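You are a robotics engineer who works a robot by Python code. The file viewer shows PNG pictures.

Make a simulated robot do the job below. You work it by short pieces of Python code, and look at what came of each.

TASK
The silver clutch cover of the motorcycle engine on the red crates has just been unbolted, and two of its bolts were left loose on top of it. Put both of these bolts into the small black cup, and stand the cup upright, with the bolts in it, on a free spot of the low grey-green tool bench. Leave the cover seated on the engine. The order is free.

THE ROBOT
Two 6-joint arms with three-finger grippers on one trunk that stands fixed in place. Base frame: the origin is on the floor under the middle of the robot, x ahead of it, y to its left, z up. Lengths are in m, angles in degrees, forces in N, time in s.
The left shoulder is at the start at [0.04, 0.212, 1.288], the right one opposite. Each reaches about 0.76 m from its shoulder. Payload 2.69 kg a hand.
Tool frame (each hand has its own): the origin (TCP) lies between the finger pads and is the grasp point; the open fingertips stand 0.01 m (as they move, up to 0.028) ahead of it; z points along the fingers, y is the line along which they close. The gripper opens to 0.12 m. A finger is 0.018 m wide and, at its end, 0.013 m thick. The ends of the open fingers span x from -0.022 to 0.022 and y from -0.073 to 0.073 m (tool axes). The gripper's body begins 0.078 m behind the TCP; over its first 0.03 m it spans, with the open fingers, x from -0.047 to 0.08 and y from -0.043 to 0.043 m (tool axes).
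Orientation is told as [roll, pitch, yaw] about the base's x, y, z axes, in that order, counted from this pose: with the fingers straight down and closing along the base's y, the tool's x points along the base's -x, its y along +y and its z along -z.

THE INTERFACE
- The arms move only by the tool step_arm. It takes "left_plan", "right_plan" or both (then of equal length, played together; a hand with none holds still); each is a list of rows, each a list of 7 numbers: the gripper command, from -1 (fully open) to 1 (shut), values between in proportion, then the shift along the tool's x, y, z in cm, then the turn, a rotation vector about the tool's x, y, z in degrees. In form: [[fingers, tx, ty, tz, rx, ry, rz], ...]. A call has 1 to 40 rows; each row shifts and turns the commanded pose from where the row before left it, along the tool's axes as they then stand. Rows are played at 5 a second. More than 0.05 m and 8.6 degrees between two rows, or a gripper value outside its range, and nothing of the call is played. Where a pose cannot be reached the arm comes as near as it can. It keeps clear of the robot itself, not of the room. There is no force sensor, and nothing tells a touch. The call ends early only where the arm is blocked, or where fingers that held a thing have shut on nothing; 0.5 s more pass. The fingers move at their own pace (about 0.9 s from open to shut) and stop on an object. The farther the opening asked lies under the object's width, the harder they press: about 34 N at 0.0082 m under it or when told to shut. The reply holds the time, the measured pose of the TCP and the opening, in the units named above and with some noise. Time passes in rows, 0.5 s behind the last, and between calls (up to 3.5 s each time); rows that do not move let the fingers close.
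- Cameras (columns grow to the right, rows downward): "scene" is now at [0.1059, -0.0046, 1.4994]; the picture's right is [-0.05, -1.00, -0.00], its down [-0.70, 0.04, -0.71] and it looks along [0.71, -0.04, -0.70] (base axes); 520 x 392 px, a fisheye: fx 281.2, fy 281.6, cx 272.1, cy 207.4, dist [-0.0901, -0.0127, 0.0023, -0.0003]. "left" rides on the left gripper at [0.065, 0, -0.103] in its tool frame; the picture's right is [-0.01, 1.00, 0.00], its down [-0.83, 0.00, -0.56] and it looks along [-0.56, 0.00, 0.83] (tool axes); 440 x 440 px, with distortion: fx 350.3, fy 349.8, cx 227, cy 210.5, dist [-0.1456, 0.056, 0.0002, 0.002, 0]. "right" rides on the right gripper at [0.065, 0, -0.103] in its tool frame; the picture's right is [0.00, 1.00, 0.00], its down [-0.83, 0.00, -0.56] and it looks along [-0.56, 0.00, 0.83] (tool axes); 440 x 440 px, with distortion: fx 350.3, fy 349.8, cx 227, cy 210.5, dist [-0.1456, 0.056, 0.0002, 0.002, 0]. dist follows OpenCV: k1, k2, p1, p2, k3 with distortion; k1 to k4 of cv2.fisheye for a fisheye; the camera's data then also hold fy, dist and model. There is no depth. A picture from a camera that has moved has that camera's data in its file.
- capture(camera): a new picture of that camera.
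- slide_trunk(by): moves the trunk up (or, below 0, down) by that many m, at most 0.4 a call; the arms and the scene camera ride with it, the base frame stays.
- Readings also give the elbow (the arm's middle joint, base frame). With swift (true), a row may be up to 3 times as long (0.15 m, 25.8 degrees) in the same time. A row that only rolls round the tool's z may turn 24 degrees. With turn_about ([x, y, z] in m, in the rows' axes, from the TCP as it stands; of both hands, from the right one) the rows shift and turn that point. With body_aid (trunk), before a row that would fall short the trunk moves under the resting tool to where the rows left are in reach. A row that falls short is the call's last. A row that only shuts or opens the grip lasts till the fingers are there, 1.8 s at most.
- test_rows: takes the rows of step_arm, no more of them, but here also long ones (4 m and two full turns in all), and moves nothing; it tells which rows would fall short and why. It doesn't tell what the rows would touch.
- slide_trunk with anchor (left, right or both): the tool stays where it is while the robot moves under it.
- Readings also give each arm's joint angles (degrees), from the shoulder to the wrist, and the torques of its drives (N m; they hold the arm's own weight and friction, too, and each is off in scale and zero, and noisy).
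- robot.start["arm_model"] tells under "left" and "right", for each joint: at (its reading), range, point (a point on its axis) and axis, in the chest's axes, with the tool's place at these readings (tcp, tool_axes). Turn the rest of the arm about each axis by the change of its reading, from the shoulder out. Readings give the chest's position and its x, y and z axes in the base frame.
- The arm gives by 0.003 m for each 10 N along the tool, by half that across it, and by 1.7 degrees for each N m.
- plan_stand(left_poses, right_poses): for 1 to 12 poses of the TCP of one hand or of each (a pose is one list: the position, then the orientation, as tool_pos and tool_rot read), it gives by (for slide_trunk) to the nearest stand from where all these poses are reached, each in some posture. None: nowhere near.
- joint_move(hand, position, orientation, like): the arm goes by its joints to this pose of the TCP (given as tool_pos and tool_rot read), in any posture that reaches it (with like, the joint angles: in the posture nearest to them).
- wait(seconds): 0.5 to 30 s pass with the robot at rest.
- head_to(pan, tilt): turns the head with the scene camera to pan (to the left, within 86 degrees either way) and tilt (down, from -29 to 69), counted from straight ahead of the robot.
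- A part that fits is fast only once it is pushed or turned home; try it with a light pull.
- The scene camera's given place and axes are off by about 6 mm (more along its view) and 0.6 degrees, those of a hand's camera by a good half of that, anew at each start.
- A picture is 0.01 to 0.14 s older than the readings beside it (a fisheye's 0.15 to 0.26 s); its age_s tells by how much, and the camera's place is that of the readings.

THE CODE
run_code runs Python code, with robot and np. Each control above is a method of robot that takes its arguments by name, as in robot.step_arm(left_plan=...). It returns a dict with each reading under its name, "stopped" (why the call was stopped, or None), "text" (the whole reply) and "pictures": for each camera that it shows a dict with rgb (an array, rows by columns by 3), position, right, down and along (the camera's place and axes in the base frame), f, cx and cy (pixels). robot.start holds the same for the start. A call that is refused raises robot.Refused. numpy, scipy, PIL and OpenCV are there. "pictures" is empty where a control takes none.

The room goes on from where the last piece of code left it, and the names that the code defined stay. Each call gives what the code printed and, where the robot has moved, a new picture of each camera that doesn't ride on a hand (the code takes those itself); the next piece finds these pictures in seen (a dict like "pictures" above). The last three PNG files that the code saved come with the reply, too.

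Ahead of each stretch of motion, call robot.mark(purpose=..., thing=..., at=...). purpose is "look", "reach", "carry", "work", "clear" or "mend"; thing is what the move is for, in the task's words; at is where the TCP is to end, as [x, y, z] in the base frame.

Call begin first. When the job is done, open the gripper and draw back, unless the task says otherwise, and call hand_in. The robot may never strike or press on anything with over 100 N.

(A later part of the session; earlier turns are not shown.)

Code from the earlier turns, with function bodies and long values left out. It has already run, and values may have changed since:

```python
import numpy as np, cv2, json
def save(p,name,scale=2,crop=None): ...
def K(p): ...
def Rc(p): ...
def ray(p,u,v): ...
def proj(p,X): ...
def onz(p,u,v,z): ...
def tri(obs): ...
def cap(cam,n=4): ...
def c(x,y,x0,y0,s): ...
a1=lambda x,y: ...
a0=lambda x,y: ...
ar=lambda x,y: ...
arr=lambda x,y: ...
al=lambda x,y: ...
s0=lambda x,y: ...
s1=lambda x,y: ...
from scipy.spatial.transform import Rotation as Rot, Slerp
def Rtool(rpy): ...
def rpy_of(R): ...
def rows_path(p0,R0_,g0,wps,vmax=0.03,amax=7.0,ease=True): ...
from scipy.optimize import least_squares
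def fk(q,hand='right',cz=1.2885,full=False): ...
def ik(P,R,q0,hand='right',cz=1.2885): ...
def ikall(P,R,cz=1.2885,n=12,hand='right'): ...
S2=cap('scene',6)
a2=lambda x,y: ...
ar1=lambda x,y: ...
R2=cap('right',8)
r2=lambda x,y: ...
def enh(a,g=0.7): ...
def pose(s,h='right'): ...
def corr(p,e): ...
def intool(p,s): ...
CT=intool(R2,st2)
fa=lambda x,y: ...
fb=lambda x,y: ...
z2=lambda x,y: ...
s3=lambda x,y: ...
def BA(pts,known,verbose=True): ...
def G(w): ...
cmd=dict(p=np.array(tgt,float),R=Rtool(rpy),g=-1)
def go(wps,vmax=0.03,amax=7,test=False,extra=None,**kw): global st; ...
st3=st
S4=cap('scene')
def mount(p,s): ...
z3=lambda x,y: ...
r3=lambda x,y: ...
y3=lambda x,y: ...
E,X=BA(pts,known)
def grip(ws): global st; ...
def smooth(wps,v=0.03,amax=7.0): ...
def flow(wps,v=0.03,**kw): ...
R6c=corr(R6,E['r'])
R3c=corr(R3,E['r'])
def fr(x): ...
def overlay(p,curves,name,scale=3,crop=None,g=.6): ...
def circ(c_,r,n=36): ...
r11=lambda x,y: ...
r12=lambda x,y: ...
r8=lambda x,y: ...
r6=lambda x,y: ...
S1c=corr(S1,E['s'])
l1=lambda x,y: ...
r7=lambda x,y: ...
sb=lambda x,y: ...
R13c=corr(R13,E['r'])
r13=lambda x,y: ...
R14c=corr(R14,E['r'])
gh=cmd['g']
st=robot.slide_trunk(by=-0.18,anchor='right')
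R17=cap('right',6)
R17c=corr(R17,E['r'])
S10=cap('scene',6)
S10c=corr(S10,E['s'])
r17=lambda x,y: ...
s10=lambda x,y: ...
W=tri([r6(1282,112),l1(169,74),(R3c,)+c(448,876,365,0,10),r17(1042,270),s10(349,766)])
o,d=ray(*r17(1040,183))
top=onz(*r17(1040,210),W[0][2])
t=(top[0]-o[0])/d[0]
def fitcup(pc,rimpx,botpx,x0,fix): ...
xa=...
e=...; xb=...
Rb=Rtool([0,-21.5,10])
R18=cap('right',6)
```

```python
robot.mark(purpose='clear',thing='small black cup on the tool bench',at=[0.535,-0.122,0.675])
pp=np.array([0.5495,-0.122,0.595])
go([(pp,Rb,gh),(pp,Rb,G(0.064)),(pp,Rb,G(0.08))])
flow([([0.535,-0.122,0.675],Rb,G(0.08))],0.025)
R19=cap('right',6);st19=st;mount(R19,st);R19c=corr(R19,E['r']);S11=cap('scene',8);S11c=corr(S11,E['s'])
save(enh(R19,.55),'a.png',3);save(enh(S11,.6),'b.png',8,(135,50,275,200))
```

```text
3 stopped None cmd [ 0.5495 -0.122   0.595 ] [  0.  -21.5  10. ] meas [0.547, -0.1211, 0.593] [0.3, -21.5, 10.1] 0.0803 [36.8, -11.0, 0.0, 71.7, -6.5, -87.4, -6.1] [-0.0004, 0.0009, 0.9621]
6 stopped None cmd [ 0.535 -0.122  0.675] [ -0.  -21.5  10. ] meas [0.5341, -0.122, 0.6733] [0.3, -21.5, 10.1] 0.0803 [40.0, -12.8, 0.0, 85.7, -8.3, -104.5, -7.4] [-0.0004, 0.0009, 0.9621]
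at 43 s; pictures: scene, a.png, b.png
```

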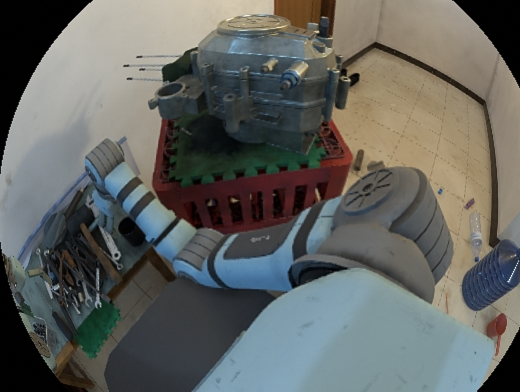

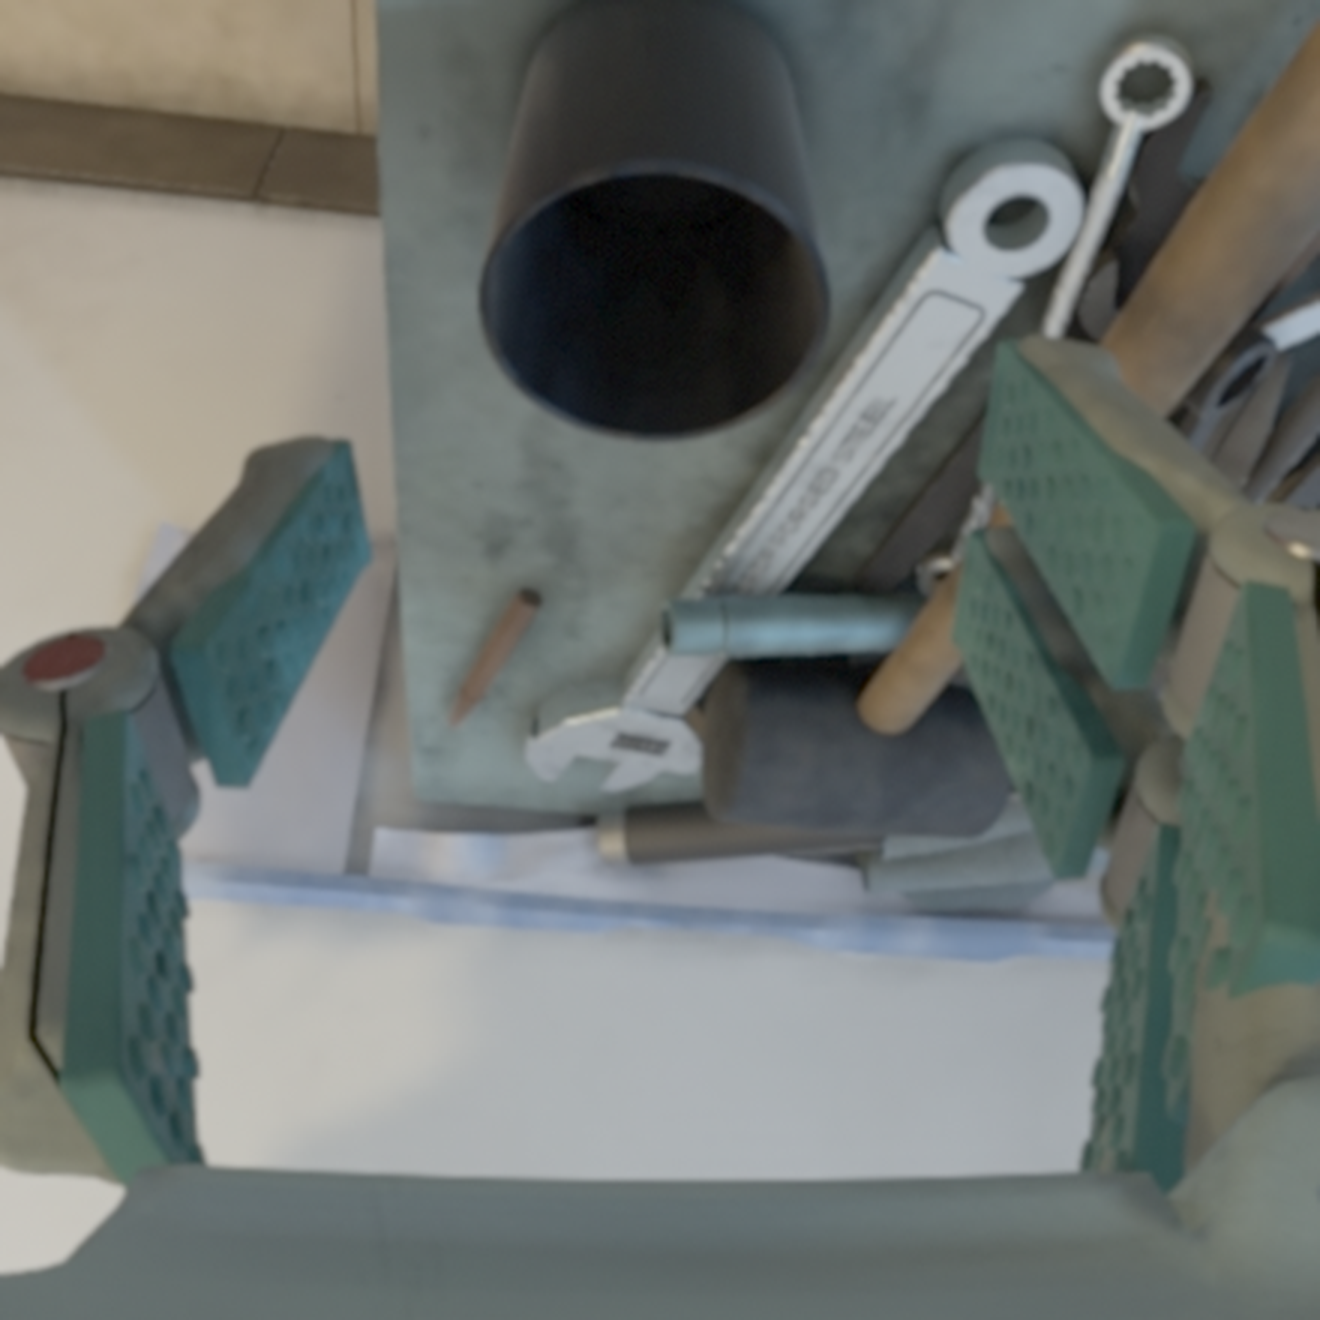

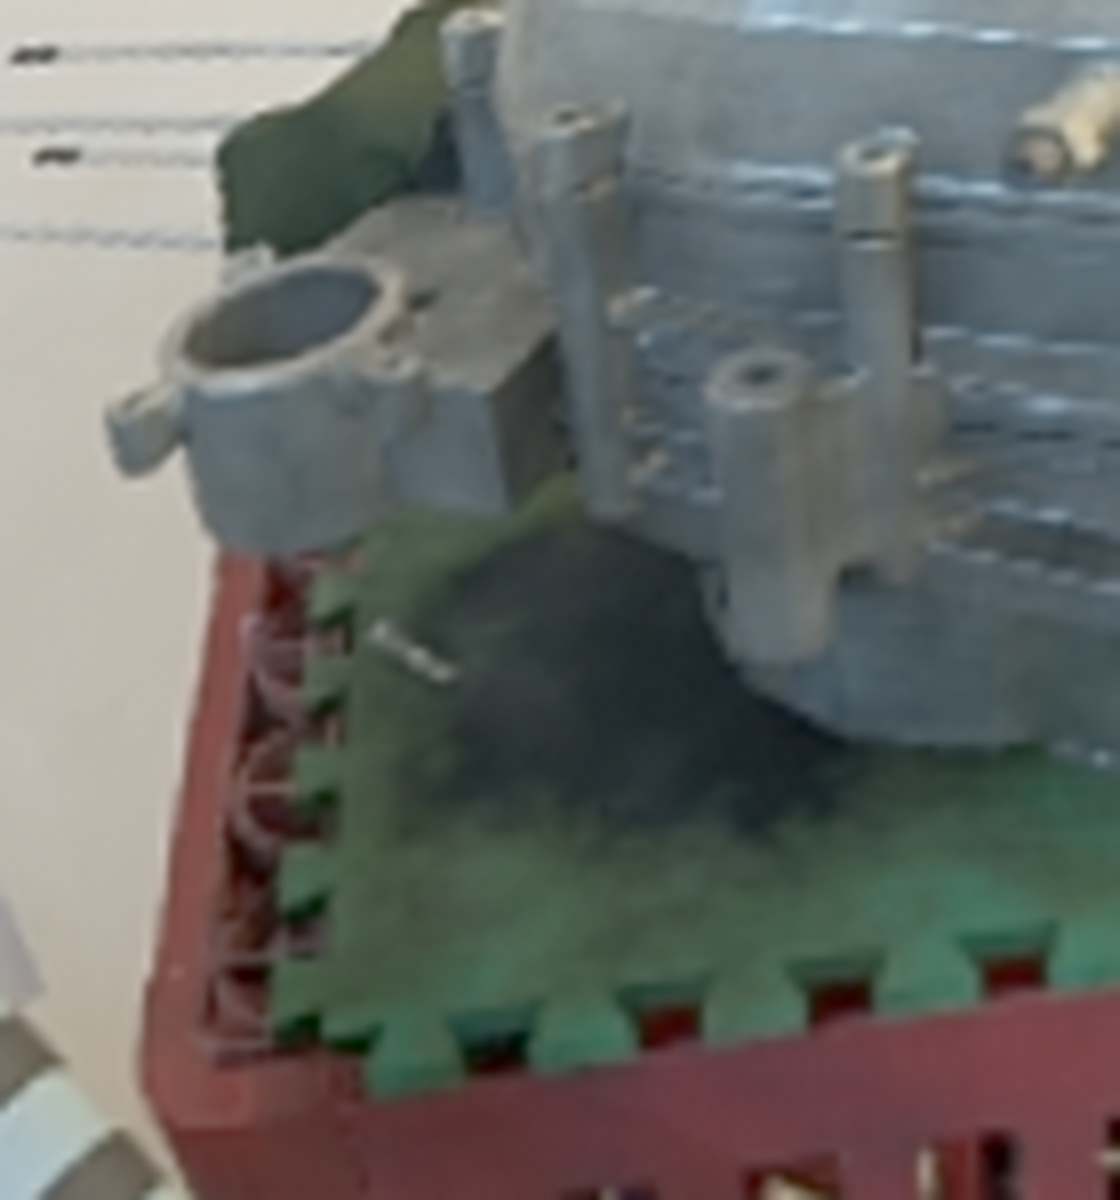

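```python
cmd['p']=cmd['p']+[-0.001,0,-0.0015]
s11=lambda x,y:(S11c,)+c(x,y,135,50,8);r14=lambda x,y:(R14c,)+c(x,y,0,0,3);R2c=corr(R2,E['r'])
xc,e=fitcup(R19c,[(480,295),(830,295),(655,160),(655,438),(530,200),(780,200),(530,392),(780,392)],[],np.r_[.554,-.121,.603,0,0,xa[5:]],{3:.001,4:.001,5:.00005,6:.00005,7:.00005});print('cup',xc,e)
print('bolt head',tri([r13(752,615),s11(378,630)]),'tip',tri([r13(674,553),r12(666,548),s11(455,675)]))
print('teeth',tri([r14(957,293),r13(840,114),s11(270,1012)]),tri([r14(849,122),r13(700,25)]),tri([r14(522,42),r13(478,55)]),tri([r14(660,78),r13(572,38)]))
print('boss3',tri([s11(760,375),(S1c,)+a1(502,755)[1:],(corr(S2,E['s']),)+a2(517,804)[1:]]))
print('block',tri([r13(458,728),r6(368,452),r7(250,785),s11(505,512)]))
for a,b,d_ in [((417,171),(484,412),(745,700)),((378,198),(457,445),(846,688)),((425,208),(494,443),(741,628)),((388,237),(467,474),(843,612))]:
    print('stud',tri([s10(*a),(S1c,)+c(*b,0,0,3),(R2c,)+c(*d_,0,0,3)]))
CTc=corr(CT,E['r'])
for xy,xx in [((853,510),.022),((941,540),.021),((758,535),.021),((797,345),.021),((690,330),.022),((835,485),.021),((484,643),.009),((403,665),.008),((181,1085),.008)]:
    o,d=ray(CTc,*c(*xy,0,0,3));print(xy,o+d*(xx-o[0])/d[0])
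def box(x,y,z,n=5):
    g=np.array(np.meshgrid(np.linspace(*x,n),np.linspace(*y,n),np.linspace(*z,n))).reshape(3,-1).T
    m=(np.isclose(g,[x[0],y[0],z[0]])|np.isclose(g,[x[1],y[1],z[1]])).sum(1)>=2;return g[m]
T_,Rt_=pose(st3)
overlay(corr(S4,E['s']),[box((-.047,.08),(-.043,.043),(-.108,-.078),12)@Rt_.T+T_,box((-.022,.022),(.016,.029),(-.018,.028),8)@Rt_.T+T_],'a.png',9,(215,45,325,175),g=.9)
overlay(S11c,[circ([.49,-.3274,.843],.03),circ([.49,-.3274,.8915],.03),circ([.498,-.285,.875],.008,10),circ([.3465,-.348,.81],.012,10),circ([.4135,-.363,.835],.008,10)],'b.png',8,(135,50,275,200))
```

```text
cup [ 0.5529 -0.1213  0.6004 -0.      0.      0.029   0.0281  0.0657] [ 0.5  0.5  0.8  0.4  0.1  0.5  0.3  0.9 -0.   0.   0.   0.   0. ]
bolt head (array([ 0.52  , -0.3526,  0.7603]), [0.0013, 0.0013]) tip (array([ 0.4938, -0.357 ,  0.7492]), [0.0019, 0.0005, 0.0023])
teeth (array([ 0.4335, -0.2357,  0.7527]), [0.0033, 0.0015, 0.0029]) (array([ 0.4051, -0.2411,  0.7418]), [0.001, 0.001]) (array([ 0.3756, -0.2732,  0.7396]), [0.0015, 0.0015]) (array([ 0.3884, -0.2599,  0.7395]), [0.0006, 0.0006])
boss3 (array([ 0.3474, -0.3489,  0.9067]), [0.0004, 0.0008, 0.0005])
block (array([ 0.4247, -0.3366,  0.8467]), [0.0018, 0.0019, 0.0017, 0.0027])
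stud (array([ 0.7721, -0.4196,  0.8991]), [0.0016, 0.0016, 0.0017])
stud (array([ 0.759 , -0.3665,  0.8986]), [0.0022, 0.0014, 0.0008])
stud (array([ 0.7703, -0.4191,  0.8529]), [0.0029, 0.0008, 0.0021])
stud (array([ 0.7556, -0.3647,  0.8535]), [0.002, 0.0012, 0.0024])
(853, 510) [ 0.022   0.0161 -0.0217]
(941, 540) [ 0.021   0.023  -0.0249]
(758, 535) [ 0.021   0.0081 -0.0242]
(797, 345) [0.021  0.0156 0.0237]
(690, 330) [0.022  0.0027 0.0263]
(835, 485) [ 0.021   0.0155 -0.0149]
(484, 643) [ 0.009  -0.0159 -0.0223]
(403, 665) [ 0.008  -0.0231 -0.0244]
(181, 1085) [ 0.008  -0.0273 -0.0665]
at 43 s; pictures: a.png, b.png
```

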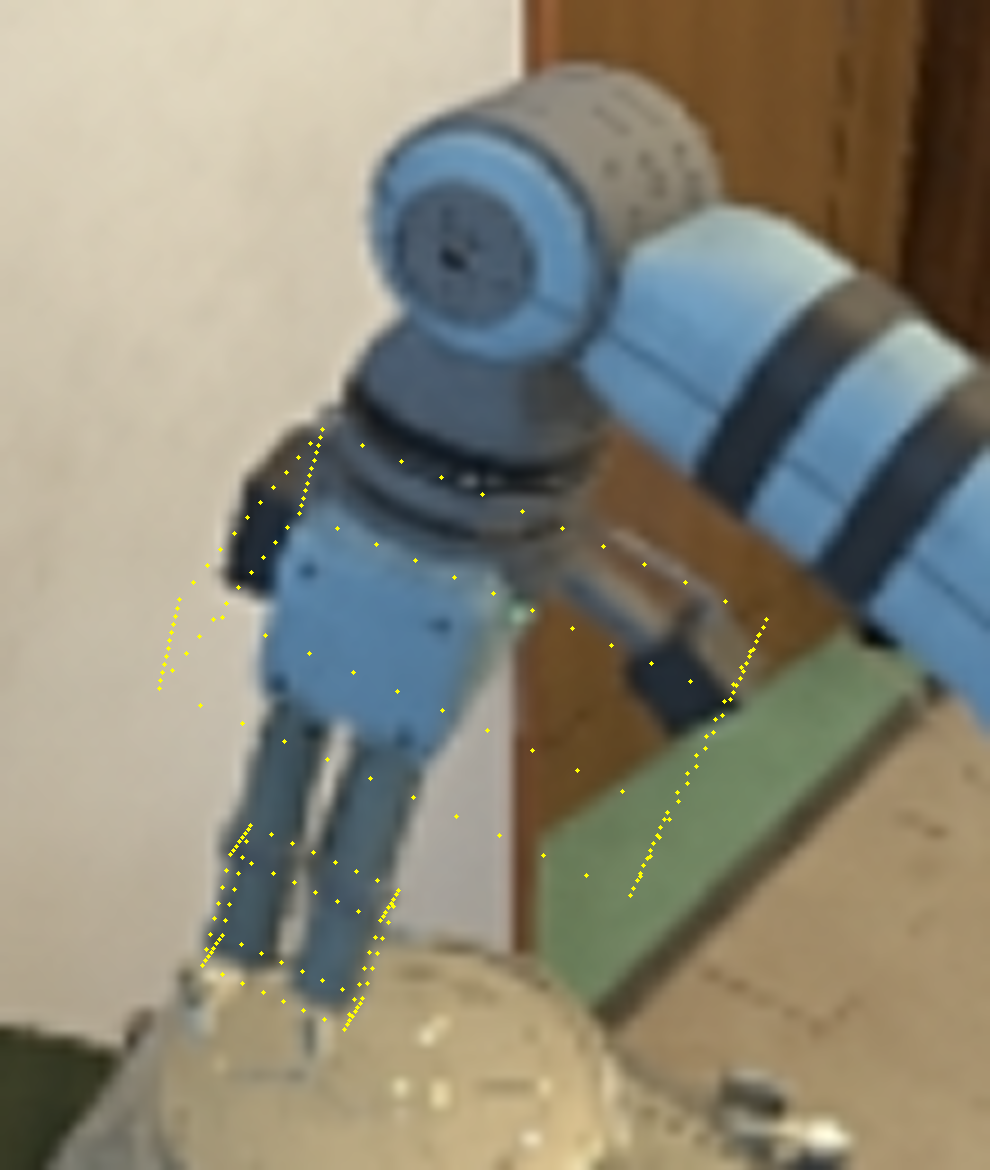

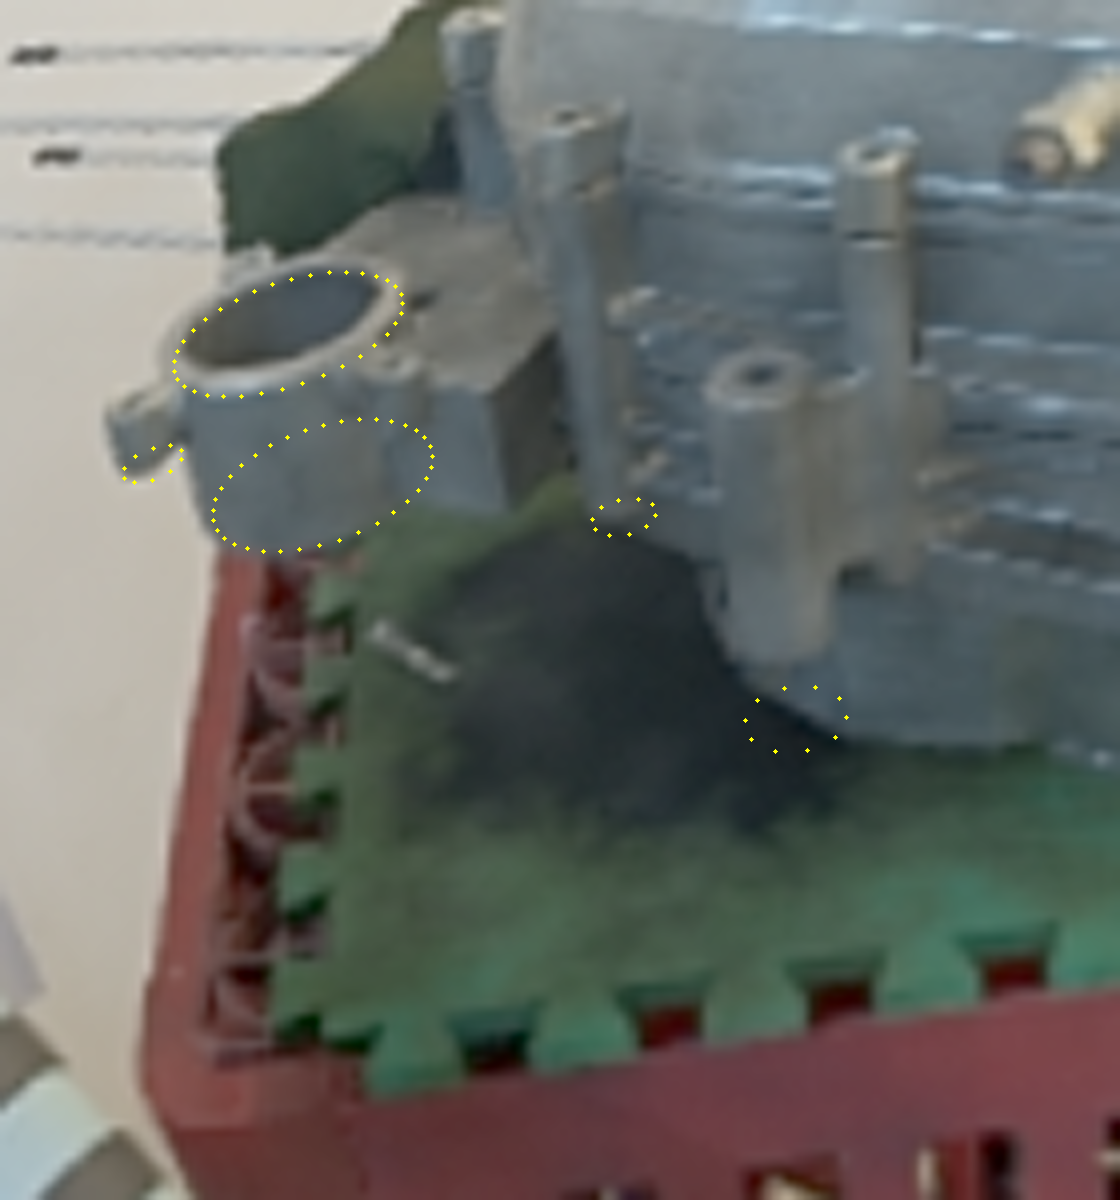

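```python
def cyl(x,y,r,z0,z1):
    o=[circ([x,y,z],r,max(12,int(r*1500))) for z in np.arange(z0,z1+.001,.004)]
    o+=[circ([x,y,z0],rr,24) for rr in np.arange(.004,r,.005)];return np.vstack(o)
def prism(poly,z0,z1):
    poly=np.array(poly);o=[]
    for a,b in zip(poly,np.roll(poly,-1,0)):
        for t in np.linspace(0,1,int(np.linalg.norm(b-a)/.004)+2):
            for z in np.arange(z0,z1+.001,.005): o.append([*(a+(b-a)*t),z])
    return np.array(o)
OB={'ring':cyl(.49,-.3274,.031,.842,.893),'ear1':cyl(.443,-.3256,.008,.874,.894),'ear2':cyl(.498,-.285,.008,.874,.894),'ear3':cyl(.529,-.3457,.008,.874,.894),
'block':prism([(.424,-.335),(.47,-.34),(.525,-.355),(.53,-.40),(.43,-.39)],.842,.887),'boss5':cyl(.4135,-.363,.009,.833,.955),'boss3':cyl(.3474,-.349,.013,.825,.91),
'case':prism([(.43,-.375),(.39,-.362),(.33,-.375),(.24,-.43),(.3,-.55),(.5,-.5),(.48,-.41)],.82,.985),
'low':prism([(.456,-.44),(.42,-.41),(.36,-.40),(.25,-.43),(.3,-.55),(.5,-.5)],.74,.82),
'rag':prism([(.52,-.36),(.61,-.345),(.63,-.48),(.5,-.5)],.82,.935),
'studs':prism([(.6,-.39),(.76,-.362),(.775,-.42),(.6,-.46)],.848,.903)}
def handboxes(w):
    h_=w/2
    return [((-.022,.022),(h_,h_+.013),(-.015,.027)),((-.009,.009),(-h_-.013,-h_),(-.015,.027)),((-.022,.022),(0,max(h_+.022,.028)),(-.078,-.015)),((-.009,.009),(-max(h_+.022,.028),0),(-.078,-.015)),
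    ((-.027,.027),(-.043,.043),(-.125,-.078)),((-.047,0),(-.02,.02),(-.135,-.095)),((0,.09),(-.015,.015),(-.135,-.093)),((-.037,.037),(-.037,.037),(-.26,-.125))]
def clear(P,R,w):
    best=(9,None,None)
    for n,O in OB.items():
        L=(O-P)@R
        for i,b in enumerate(handboxes(w)):
            b=np.array(b);q_=np.abs(L-b.mean(1))-(b[:,1]-b[:,0])/2
            d=(np.linalg.norm(np.maximum(q_,0),axis=1)+np.minimum(q_.max(1),0)).min()
            if d<best[0]:best=(round(float(d),4),n,i)
    return best
MAT=0.740
def sweep_pose(hx,hy,yaw,roll=-68,h_=0.002,back=0.007):
    R_=Rtool([roll,0,yaw]);f=R_[:,2].copy();f[2]=0;f/=np.linalg.norm(f)
    return np.array([hx,hy,MAT+h_])+back*f-R_@[0.022,0.013,0.0265],R_
q=np.array([58,-7,0,43,-72,-95,-10.])
for hx,hy,yaw in [(.541,-.363,8),(.531,-.363,7),(.51,-.363,2),(.49,-.359,-5),(.47,-.351,-11),(.45,-.340,-17),(.43,-.326,-23),(.415,-.313,-28),(.405,-.305,-30)]:
    P_,R_=sweep_pose(hx,hy,yaw);q,e=ik(P_,R_,q,cz=.9621);pp=fk(q,cz=.9621,full=True)[2];print(hx,hy,yaw,P_,q.round(0),round(e,4),clear(P_,R_,0),pp[3])
print('grasp clearance (mm), rows y, cols x=.39..0.45')
for yaw,tilt,roll in [(-30,10,0),(-30,15,0),(-45,10,0),(-20,15,-8),(0,10,-10)]:
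    print(yaw,tilt,roll);R_=Rtool([roll,-tilt,yaw])
    for y in (-.28,-.29,-.30,-.31,-.32,-.33):
        print('  ',y,[int(1000*clear(np.array([x,y,MAT+.005])-R_@[0,0,.027],R_,.03)[0]) for x in np.arange(.39,.451,.01)])
```

```text
0.541 -0.363 8 [ 0.561  -0.3474  0.764 ] [ 56.  -8.   0.  47. -73. -93. -13.] 0.0 (0.0197, 'ring', 4) [ 0.2949 -0.1705  0.821 ]
0.531 -0.363 7 [ 0.5513 -0.3477  0.764 ] [ 54.  -8.   0.  51. -73. -94. -14.] 0.0 (0.0146, 'ring', 4) [ 0.2897 -0.1694  0.8123]
0.51 -0.363 2 [ 0.5315 -0.3495  0.764 ] [ 53.  -8.   0.  52. -75. -99. -13.] 0.0 (0.01, 'ring', 4) [ 0.2881 -0.1693  0.8097]
0.49 -0.359 -5 [ 0.513  -0.3483  0.764 ] [  55.   -8.    0.   48.  -75. -105.   -9.] 0.0 (0.011, 'ring', 4) [ 0.2934 -0.17    0.8185]
0.47 -0.351 -11 [ 0.494  -0.3427  0.764 ] [  56.   -8.    0.   46.  -76. -110.   -6.] 0.0 (0.0141, 'ring', 4) [ 0.2953 -0.1689  0.8223]
0.45 -0.34 -17 [ 0.4748 -0.3343  0.764 ] [  56.   -9.    0.   46.  -76. -115.   -3.] 0.0031 (0.0168, 'ring', 4) [ 0.2952 -0.1669  0.8227]
0.43 -0.326 -23 [ 0.4552 -0.3229  0.764 ] [  49.  -10.    0.   57.  -82. -115.   -6.] 0.0273 (0.0186, 'ring', 4) [ 0.2762 -0.1579  0.7951]
0.415 -0.313 -28 [ 0.4404 -0.3121  0.764 ] [  44.  -13.    0.   65.  -87. -115.   -9.] 0.045 (0.0232, 'ring', 4) [ 0.2593 -0.1471  0.7767]
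0.405 -0.305 -30 [ 0.4304 -0.305   0.764 ] [  41.  -14.    0.   70.  -90. -115.  -11.] 0.0517 (0.0287, 'ring', 4) [ 0.2483 -0.1386  0.7675]
grasp clearance (mm), rows y, cols x=.39..0.45
-30 10 0
   -0.28 [25, 26, 18, 11, 7, 10, 2]
   -0.29 [16, 19, 13, 4, 0, 1, -1]
   -0.3 [7, 12, 5, 0, -6, -7, -6]
   -0.31 [0, 4, 0, -4, -11, -14, -11]
   -0.32 [-9, -4, -4, -9, -15, -18, -18]
   -0.33 [-18, -13, -8, -16, -16, -18, -23]
-30 15 0
   -0.28 [25, 30, 29, 22, 16, 13, 13]
   -0.29 [16, 21, 24, 15, 8, 3, 6]
   -0.3 [7, 12, 16, 10, 2, -3, -2]
   -0.31 [0, 4, 9, 2, -1, -8, -9]
   -0.32 [-9, -4, 0, -2, -5, -13, -16]
   -0.33 [-18, -13, -8, -5, -12, -15, -18]
-45 10 0
   -0.28 [24, 29, 22, 15, 8, 5, 5]
   -0.29 [16, 22, 15, 8, 1, -2, 0]
   -0.3 [8, 15, 8, 1, -4, -8, -6]
   -0.31 [1, 8, 1, -4, -10, -15, -11]
   -0.32 [-5, 1, -3, -10, -16, -18, -18]
   -0.33 [-12, -5, -10, -16, -16, -18, -20]
-20 15 -8
   -0.28 [38, 41, 35, 32, 27, 20, 16]
   -0.29 [29, 32, 27, 22, 20, 14, 7]
   -0.3 [19, 23, 20, 13, 10, 10, 0]
   -0.31 [10, 13, 15, 6, 1, 0, -2]
   -0.32 [1, 4, 7, 2, -3, -6, -5]
   -0.33 [-7, -4, -1, 0, -8, -11, -13]
0 10 -10
   -0.28 [31, 32, 28, 21, 17, 16, 9]
   -0.29 [21, 22, 22, 14, 8, 6, 4]
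   -0.3 [12, 12, 12, 10, 1, -2, -3]
   -0.31 [2, 4, 7, 1, 0, -8, -12]
   -0.32 [-6, -3, 2, -2, -7, -9, -18]
   -0.33 [-12, -8, -2, -5, -11, -15, -19]
at 43 s; pictures: none, as the robot has not moved
```

```python
def crate_clear(P,R,w):
    Q=np.vstack([box(*b) for b in handboxes(w)])@R.T+P
    q_=np.c_[(Q[:,0]+Q[:,1]-.265)/1.414,(.632-(Q[:,0]-Q[:,1]))/1.414,Q[:,2]-MAT]
    return round(float((np.linalg.norm(np.maximum(q_,0),axis=1)+np.minimum(q_.max(1),0)).min()),4)
def check(wps,v=0.03):
    q=np.array(st['right_joint angles']);cz=st['chest position'][2]
    for P_,R_,g in smooth(wps,v):
        w=(1-g)*.06;q,e=ik(P_,R_,q,cz=cz);print(P_,rpy_of(R_).round(0),q.round(0),round(e,4),clear(P_,R_,w),crate_clear(P_,R_,w))
    flow(wps,v,test=True)
Pp,Rp=sweep_pose(.545,-.363,8,h_=0.012)
wps=[([0.575,-0.135,0.71],Rtool([-6,-30,10]),G(.05)),([0.605,-0.21,0.755],Rtool([-28,-32,10]),G(.01)),([0.59,-0.29,0.775],Rtool([-54,-16,10]),1),(Pp,Rp,1)]
check(wps)
```

```text
[ 0.5427 -0.1227  0.6805] [ -1. -23.  10.] [  41.  -13.    0.   85.   -9. -103.   -7.] 0.0 (0.1097, 'ear2', 7) 0.0299
[ 0.5588 -0.1267  0.694 ] [ -3. -27.  10.] [  42.  -13.    0.   85.  -11. -100.   -7.] 0.0 (0.1094, 'ear2', 7) 0.0264
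[ 0.5759 -0.1357  0.7111] [ -6. -30.  10.] [ 44. -13.   0.  83. -14. -97.  -7.] 0.0 (0.1089, 'ear2', 7) 0.0232
[ 0.5887 -0.1535  0.7272] [-12. -31.  10.] [ 47. -13.   0.  81. -20. -96.  -7.] 0.0 (0.1035, 'ear2', 4) 0.0294
[ 0.5993 -0.1793  0.742 ] [-19. -32.  10.] [ 49. -13.   0.  78. -26. -94.  -7.] 0.0 (0.0893, 'ear2', 4) 0.0374
[ 0.6047 -0.2047  0.7531] [-26. -32.  10.] [ 50. -13.   0.  76. -33. -92.  -6.] 0.0 (0.078, 'ear2', 4) 0.0415
[ 0.6044 -0.2243  0.76  ] [-33. -31.  10.] [ 51. -13.   0.  74. -40. -91.  -6.] 0.0 (0.0704, 'ear2', 4) 0.0413
[ 0.6021 -0.242   0.766 ] [-39. -29.  10.] [ 53. -13.   0.  70. -46. -91.  -6.] 0.0 (0.063, 'ear2', 4) 0.0426
[ 0.5984 -0.2588  0.7709] [-44. -24.  10.] [ 55. -13.   0.  65. -51. -92.  -6.] 0.0 (0.0561, 'ear2', 4) 0.0328
[ 0.594  -0.2755  0.7741] [-50. -20.  10.] [ 56. -12.   0.  60. -56. -92.  -7.] 0.0 (0.0501, 'ear2', 4) 0.0172
[ 0.5892 -0.2928  0.775 ] [-55. -15.  10.] [ 57. -11.   0.  55. -61. -92.  -8.] 0.0 (0.0449, 'ear2', 4) 0.0045
[ 0.5829 -0.3106  0.775 ] [-59. -11.  10.] [ 58. -10.   0.  51. -65. -92.  -9.] 0.0 (0.0391, 'rag', 3) 0.0064
[ 0.5748 -0.3285  0.7747] [-64.  -6.   9.] [ 58.  -9.   0.  48. -69. -92. -10.] 0.0 (0.0265, 'rag', 3) 0.009
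[ 0.5684 -0.3411  0.7743] [-67.  -2.   8.] [ 58.  -8.   0.  46. -71. -93. -12.] 0.0 (0.0191, 'rag', 3) 0.0109
[ 0.565  -0.3474  0.774 ] [-68.   0.   8.] [ 57.  -8.   0.  46. -72. -93. -13.] 0.0 (0.0166, 'rag', 3) 0.0118
15 every row is in reach
at 43 s; pictures: scene
```

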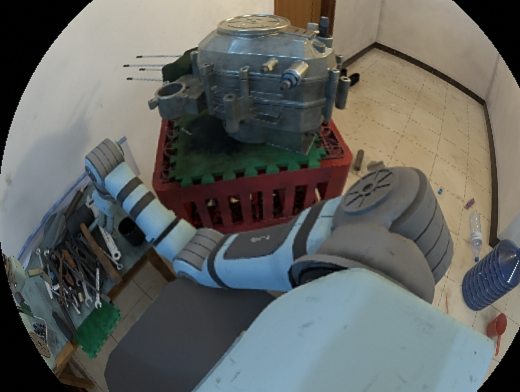

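```python
robot.mark(purpose='mend',thing='sweep the dropped second bolt out from under the engine',at=list(map(float,Pp)))
wps=[([0.575,-0.135,0.715],Rtool([-6,-30,10]),G(.04)),([0.605,-0.21,0.768],Rtool([-28,-32,10]),1),([0.59,-0.29,0.786],Rtool([-54,-16,10]),1),(Pp,Rp,1)]
sm=smooth(wps,0.03);sm=[(a,b,(g if g<G(.014) else 1)) for a,b,g in sm]
go(sm,vmax=.049,amax=8.5)
R20=cap('right',8);st20=st;mount(R20,st);R20c=corr(R20,E['r']);S12=cap('scene',8);S12c=corr(S12,E['s'])
print(st['right_joint torques'])
save(enh(R20,.55),'a.png',3);save(enh(S12,.6),'b.png',8,(105,50,245,200))
```

```text
15 stopped None cmd [ 0.565  -0.3474  0.774 ] [-68.   0.   8.] meas [0.5658, -0.3485, 0.7744] [-67.8, 0.0, 8.2] 0.0 [56.9, -8.0, 0.0, 46.8, -72.3, -92.9, -13.9] [-0.0003, 0.0008, 0.9621]
[9.65, -2.23, 1.08, 3.46, -1.5, 0.15, 0.15]
at 47 s; pictures: scene, a.png, b.png
```

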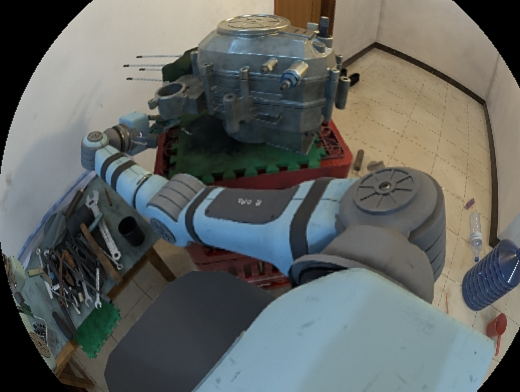

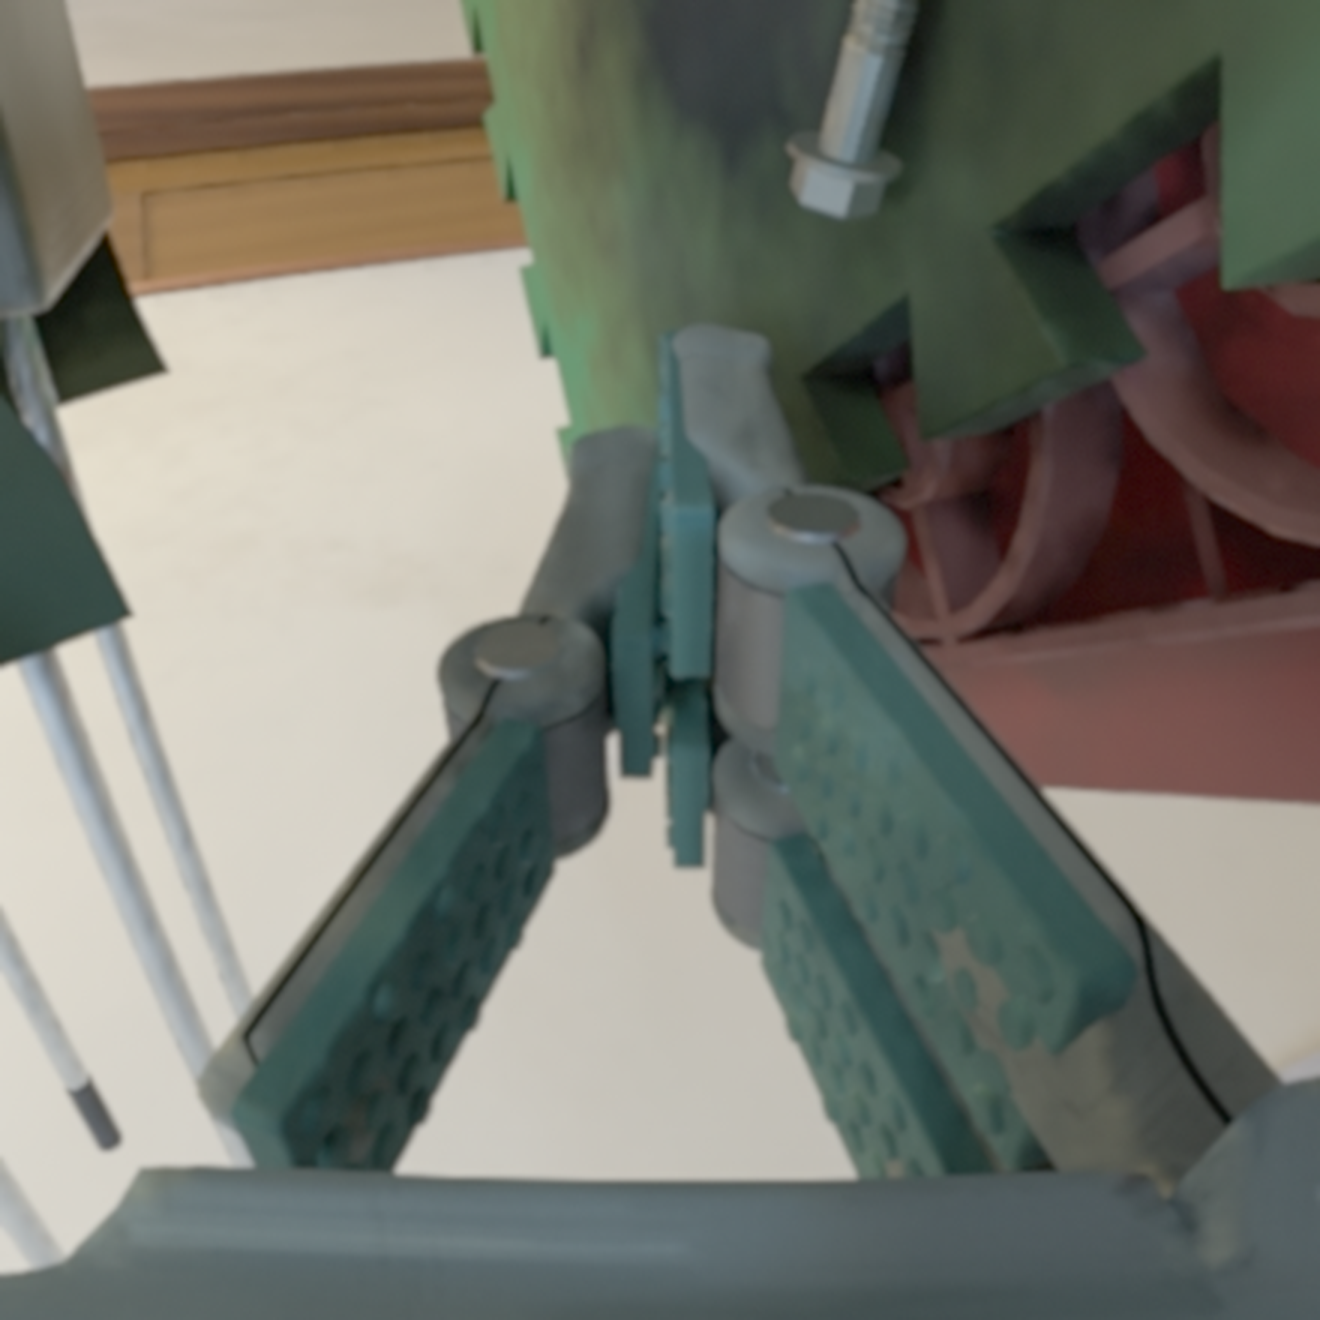

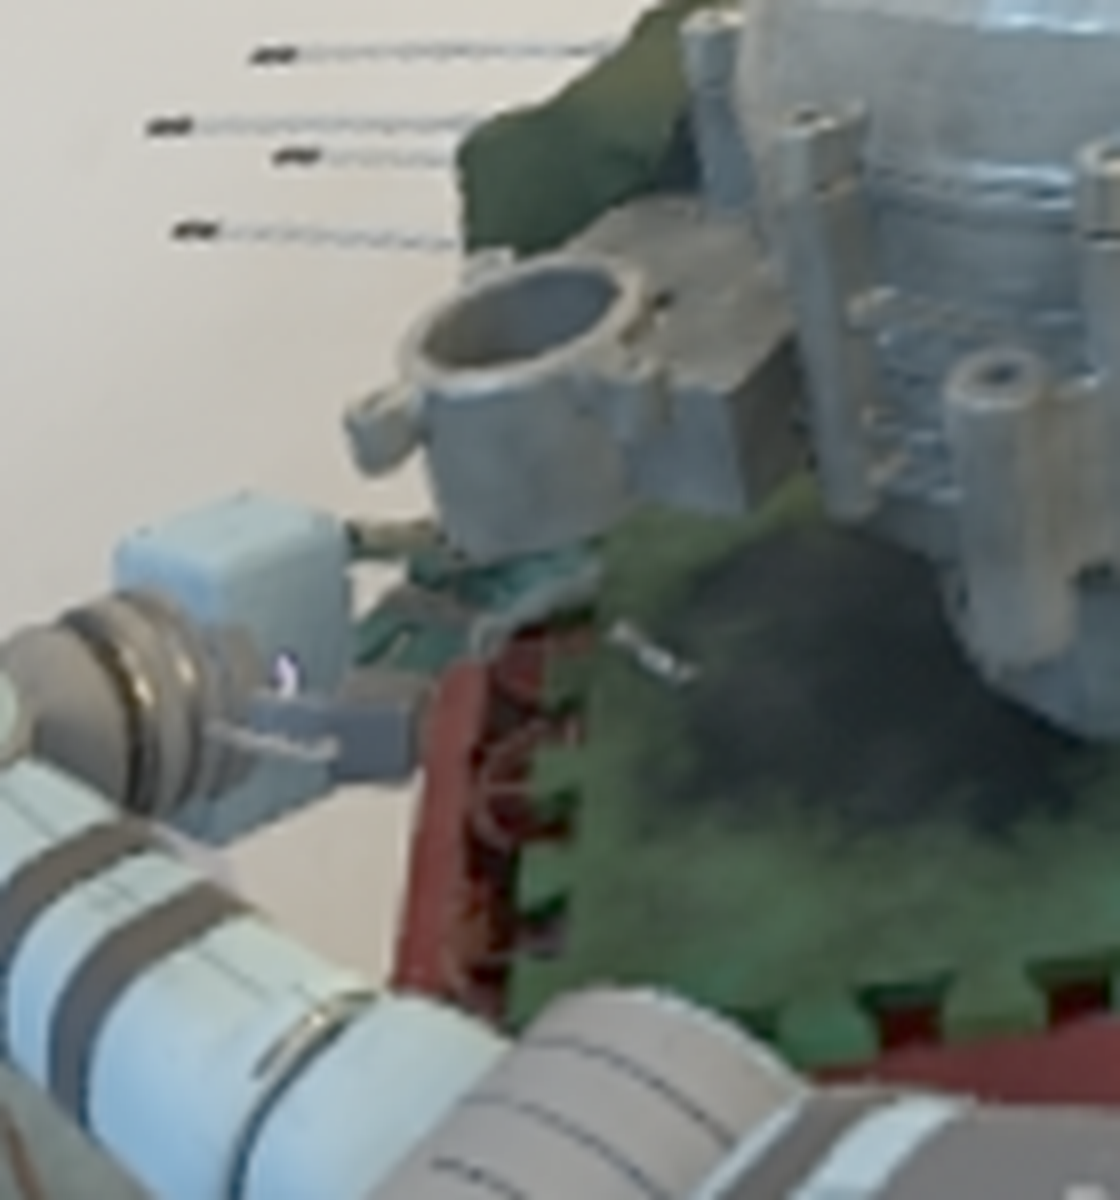

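```python
r20=lambda x,y:(R20c,)+c(x,y,0,0,3);z13=lambda x,y:(R13c,)+c(x,y,160,150,8)
print('flange',tri([r20(845,162),z13(705,425)]))
o,d=ray(*r20(786,147));o,d_=ray(*r20(904,170));ang=np.arccos(d@d_);dm=(d+d_)/2;print('by size',o+dm/np.linalg.norm(dm)*.012/ang)
print('notch',tri([r20(1221,57),z13(812,125)]),tri([r20(995,230),z13(818,292)]),tri([r20(908,296),z13(825,392)]),tri([r20(805,377),z13(828,525)]),tri([r20(922,437),z13(948,405)]),tri([r20(1222,285),z13(955,143)]))
print('shank',onz(*r20(885,5),.7455))
T_,Rt_=pose(st);print('corner',T_+Rt_@[.022,.013,.0265],(proj(R20c,T_+Rt_@[.022,.013,.0265])+.5)*3,(proj(R20c,T_+Rt_@[.022,0,.0265])+.5)*3)
```

```text
flange (array([ 0.5215, -0.3566,  0.754 ]), [0.0006, 0.0006])
by size [ 0.5221 -0.3586  0.7534]
notch (array([ 0.5036, -0.3212,  0.7465]), [0.001, 0.001]) (array([ 0.5217, -0.3382,  0.7479]), [0.0015, 0.0015]) (array([ 0.5321, -0.3477,  0.7497]), [0.001, 0.001]) (array([ 0.5492, -0.3643,  0.7504]), [0.0011, 0.0011]) (array([ 0.543 , -0.3391,  0.751 ]), [0.001, 0.001]) (array([ 0.5172, -0.3141,  0.7463]), [0.0015, 0.0015])
shank [ 0.5095 -0.3679  0.7455]
corner [ 0.5468 -0.3711  0.7524] [[774.3244 329.5455]] [[668.0665 329.4177]]
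at 47 s; pictures: none, as the robot has not moved
```

```python
MAT=0.746
def sp_(hx,hy,yaw,roll=-71,h_=0.002): return sweep_pose(hx,hy,yaw,roll,h_,0.006)+(1,)
for a in [(.534,-.3585,3),(.52,-.358,-1),(.505,-.356,-5),(.49,-.349,-12),(.47,-.338,-14)]: print(a,clear(*sp_(*a)[:2],0))
robot.mark(purpose='mend',thing='sweep the dropped second bolt out from under the engine',at=[0.445,-0.295,0.769])
flow([sp_(.534,-.3585,3),sp_(.52,-.358,-1),sp_(.505,-.356,-5)],0.007)
def look(name='a.png'):
    p_=cap('right',6);mount(p_,st);pc=corr(p_,E['r']);s_=corr(cap('scene',6),E['s'])
    print(st['right_joint torques']);save(enh(p_,.55),name,3);save(enh(s_,.6),'b.png',7,(115,60,255,210));return pc,s_
R21c,S13c=look()
```

```text
(0.534, -0.3585, 3) (0.0251, 'rag', 3)
(0.52, -0.358, -1) (0.0216, 'ring', 4)
(0.505, -0.356, -5) (0.0193, 'ring', 4)
(0.49, -0.349, -12) (0.0235, 'ring', 4)
(0.47, -0.338, -14) (0.0293, 'ring', 4)
8 stopped None cmd [ 0.5282 -0.3431  0.7689] [-71.   0.  -5.] meas [0.5285, -0.3431, 0.7689] [-70.9, 0.0, -4.8] 0.0 [61.5, -8.6, 0.0, 33.0, -75.5, -103.0, -0.6] [-0.0003, 0.0008, 0.9621]
[10.28, -1.33, 1.23, 3.17, -1.44, -0.32, 0.16]
at 49 s; pictures: scene, a.png, b.png
```

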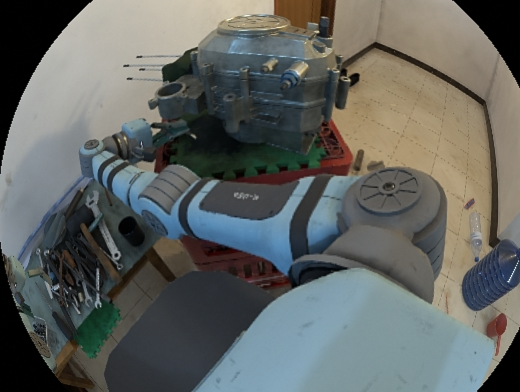

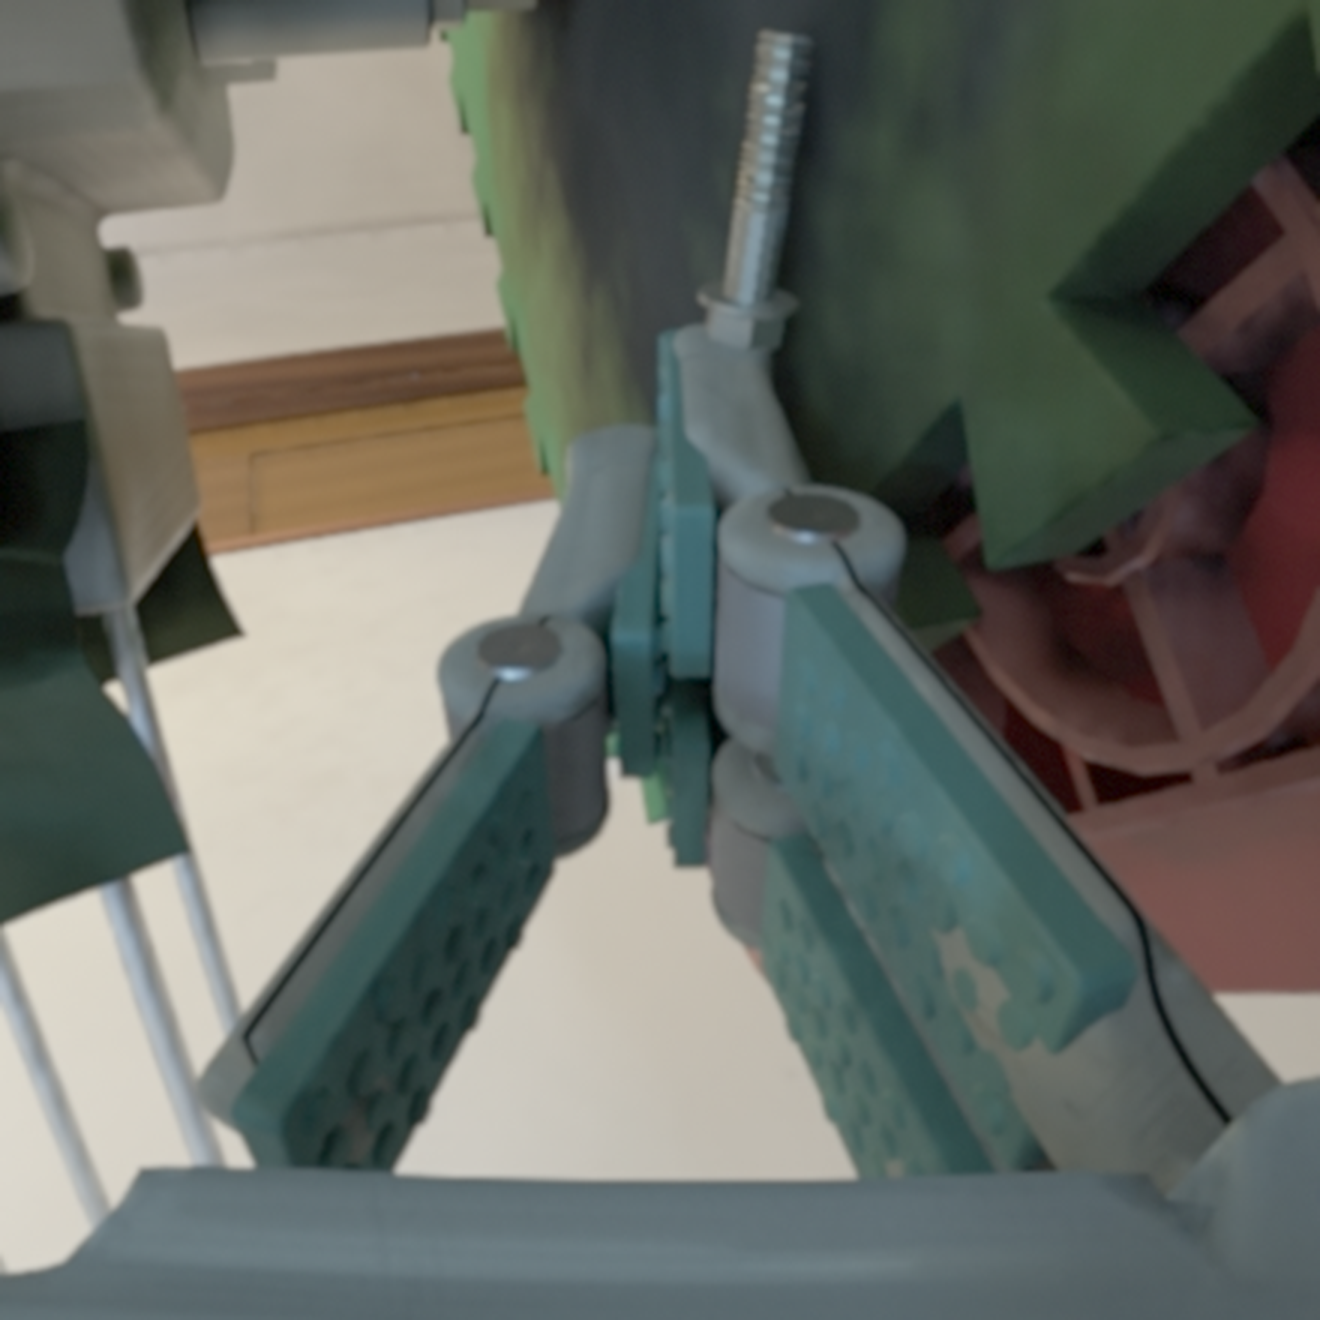

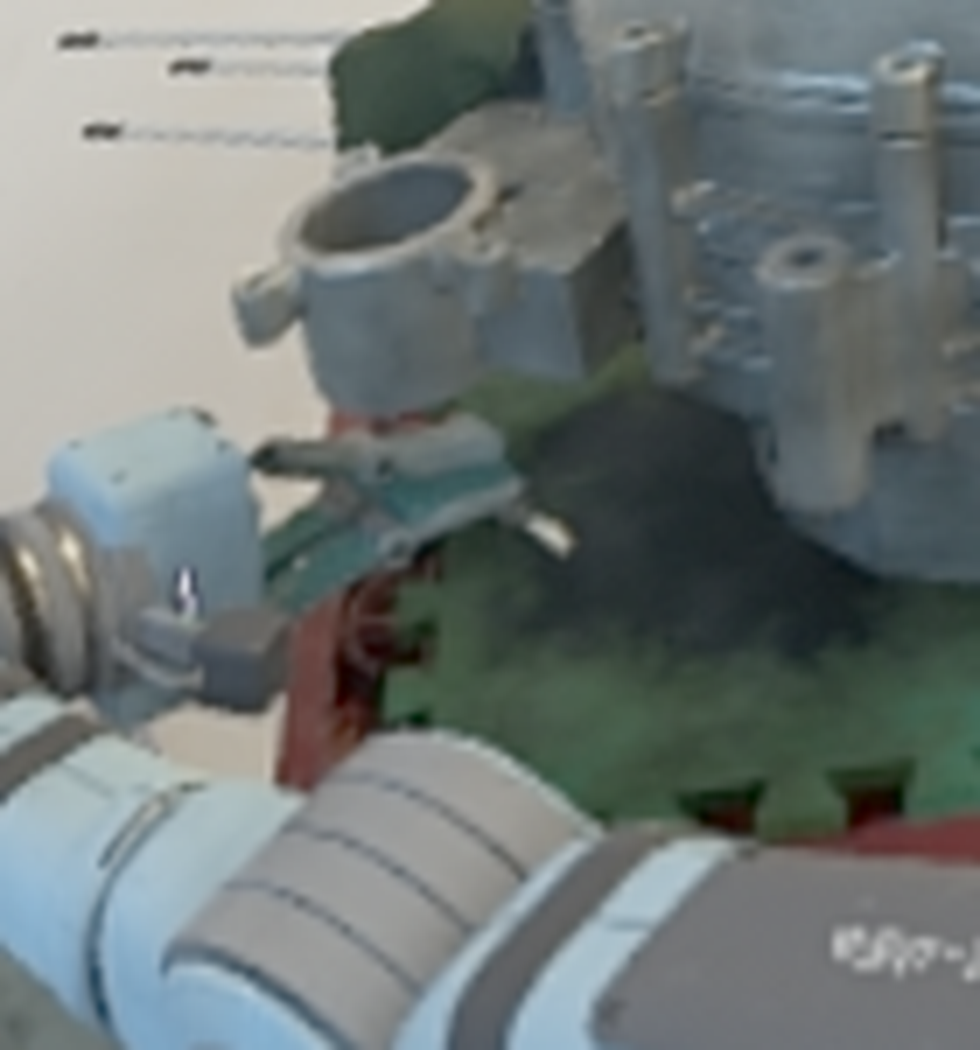

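```python
def boltpose(pc,fl,tip):
    F=onz(pc,*c(*fl,0,0,3),MAT+.0068);Tp=onz(pc,*c(*tip,0,0,3),MAT+.0038);d=Tp-F
    print('flange',F,'tip',Tp,'len',np.linalg.norm(d),'heading',np.degrees(np.arctan2(d[1],d[0]))%360);return F,Tp
boltpose(R21c,(747,301),(785,40))
flow([sp_(.49,-.351,-10),sp_(.47,-.3415,-14)],0.009)
R22c,S14c=look()
```

```text
flange [ 0.5003 -0.3588  0.7528] tip [ 0.4723 -0.3554  0.7498] len 0.028370396474402555 heading 173.0117433770466
6 stopped None cmd [ 0.4949 -0.3324  0.7689] [-71.   0. -14.] meas [0.4942, -0.3325, 0.7681] [-70.7, -0.1, -13.5] 0.0 [60.4, -9.4, 0.0, 35.2, -76.3, -111.9, 1.3] [-0.0004, 0.0008, 0.9621]
[9.63, -1.87, 1.25, 2.99, -1.49, -0.33, 0.21]
at 50 s; pictures: scene, a.png, b.png
```

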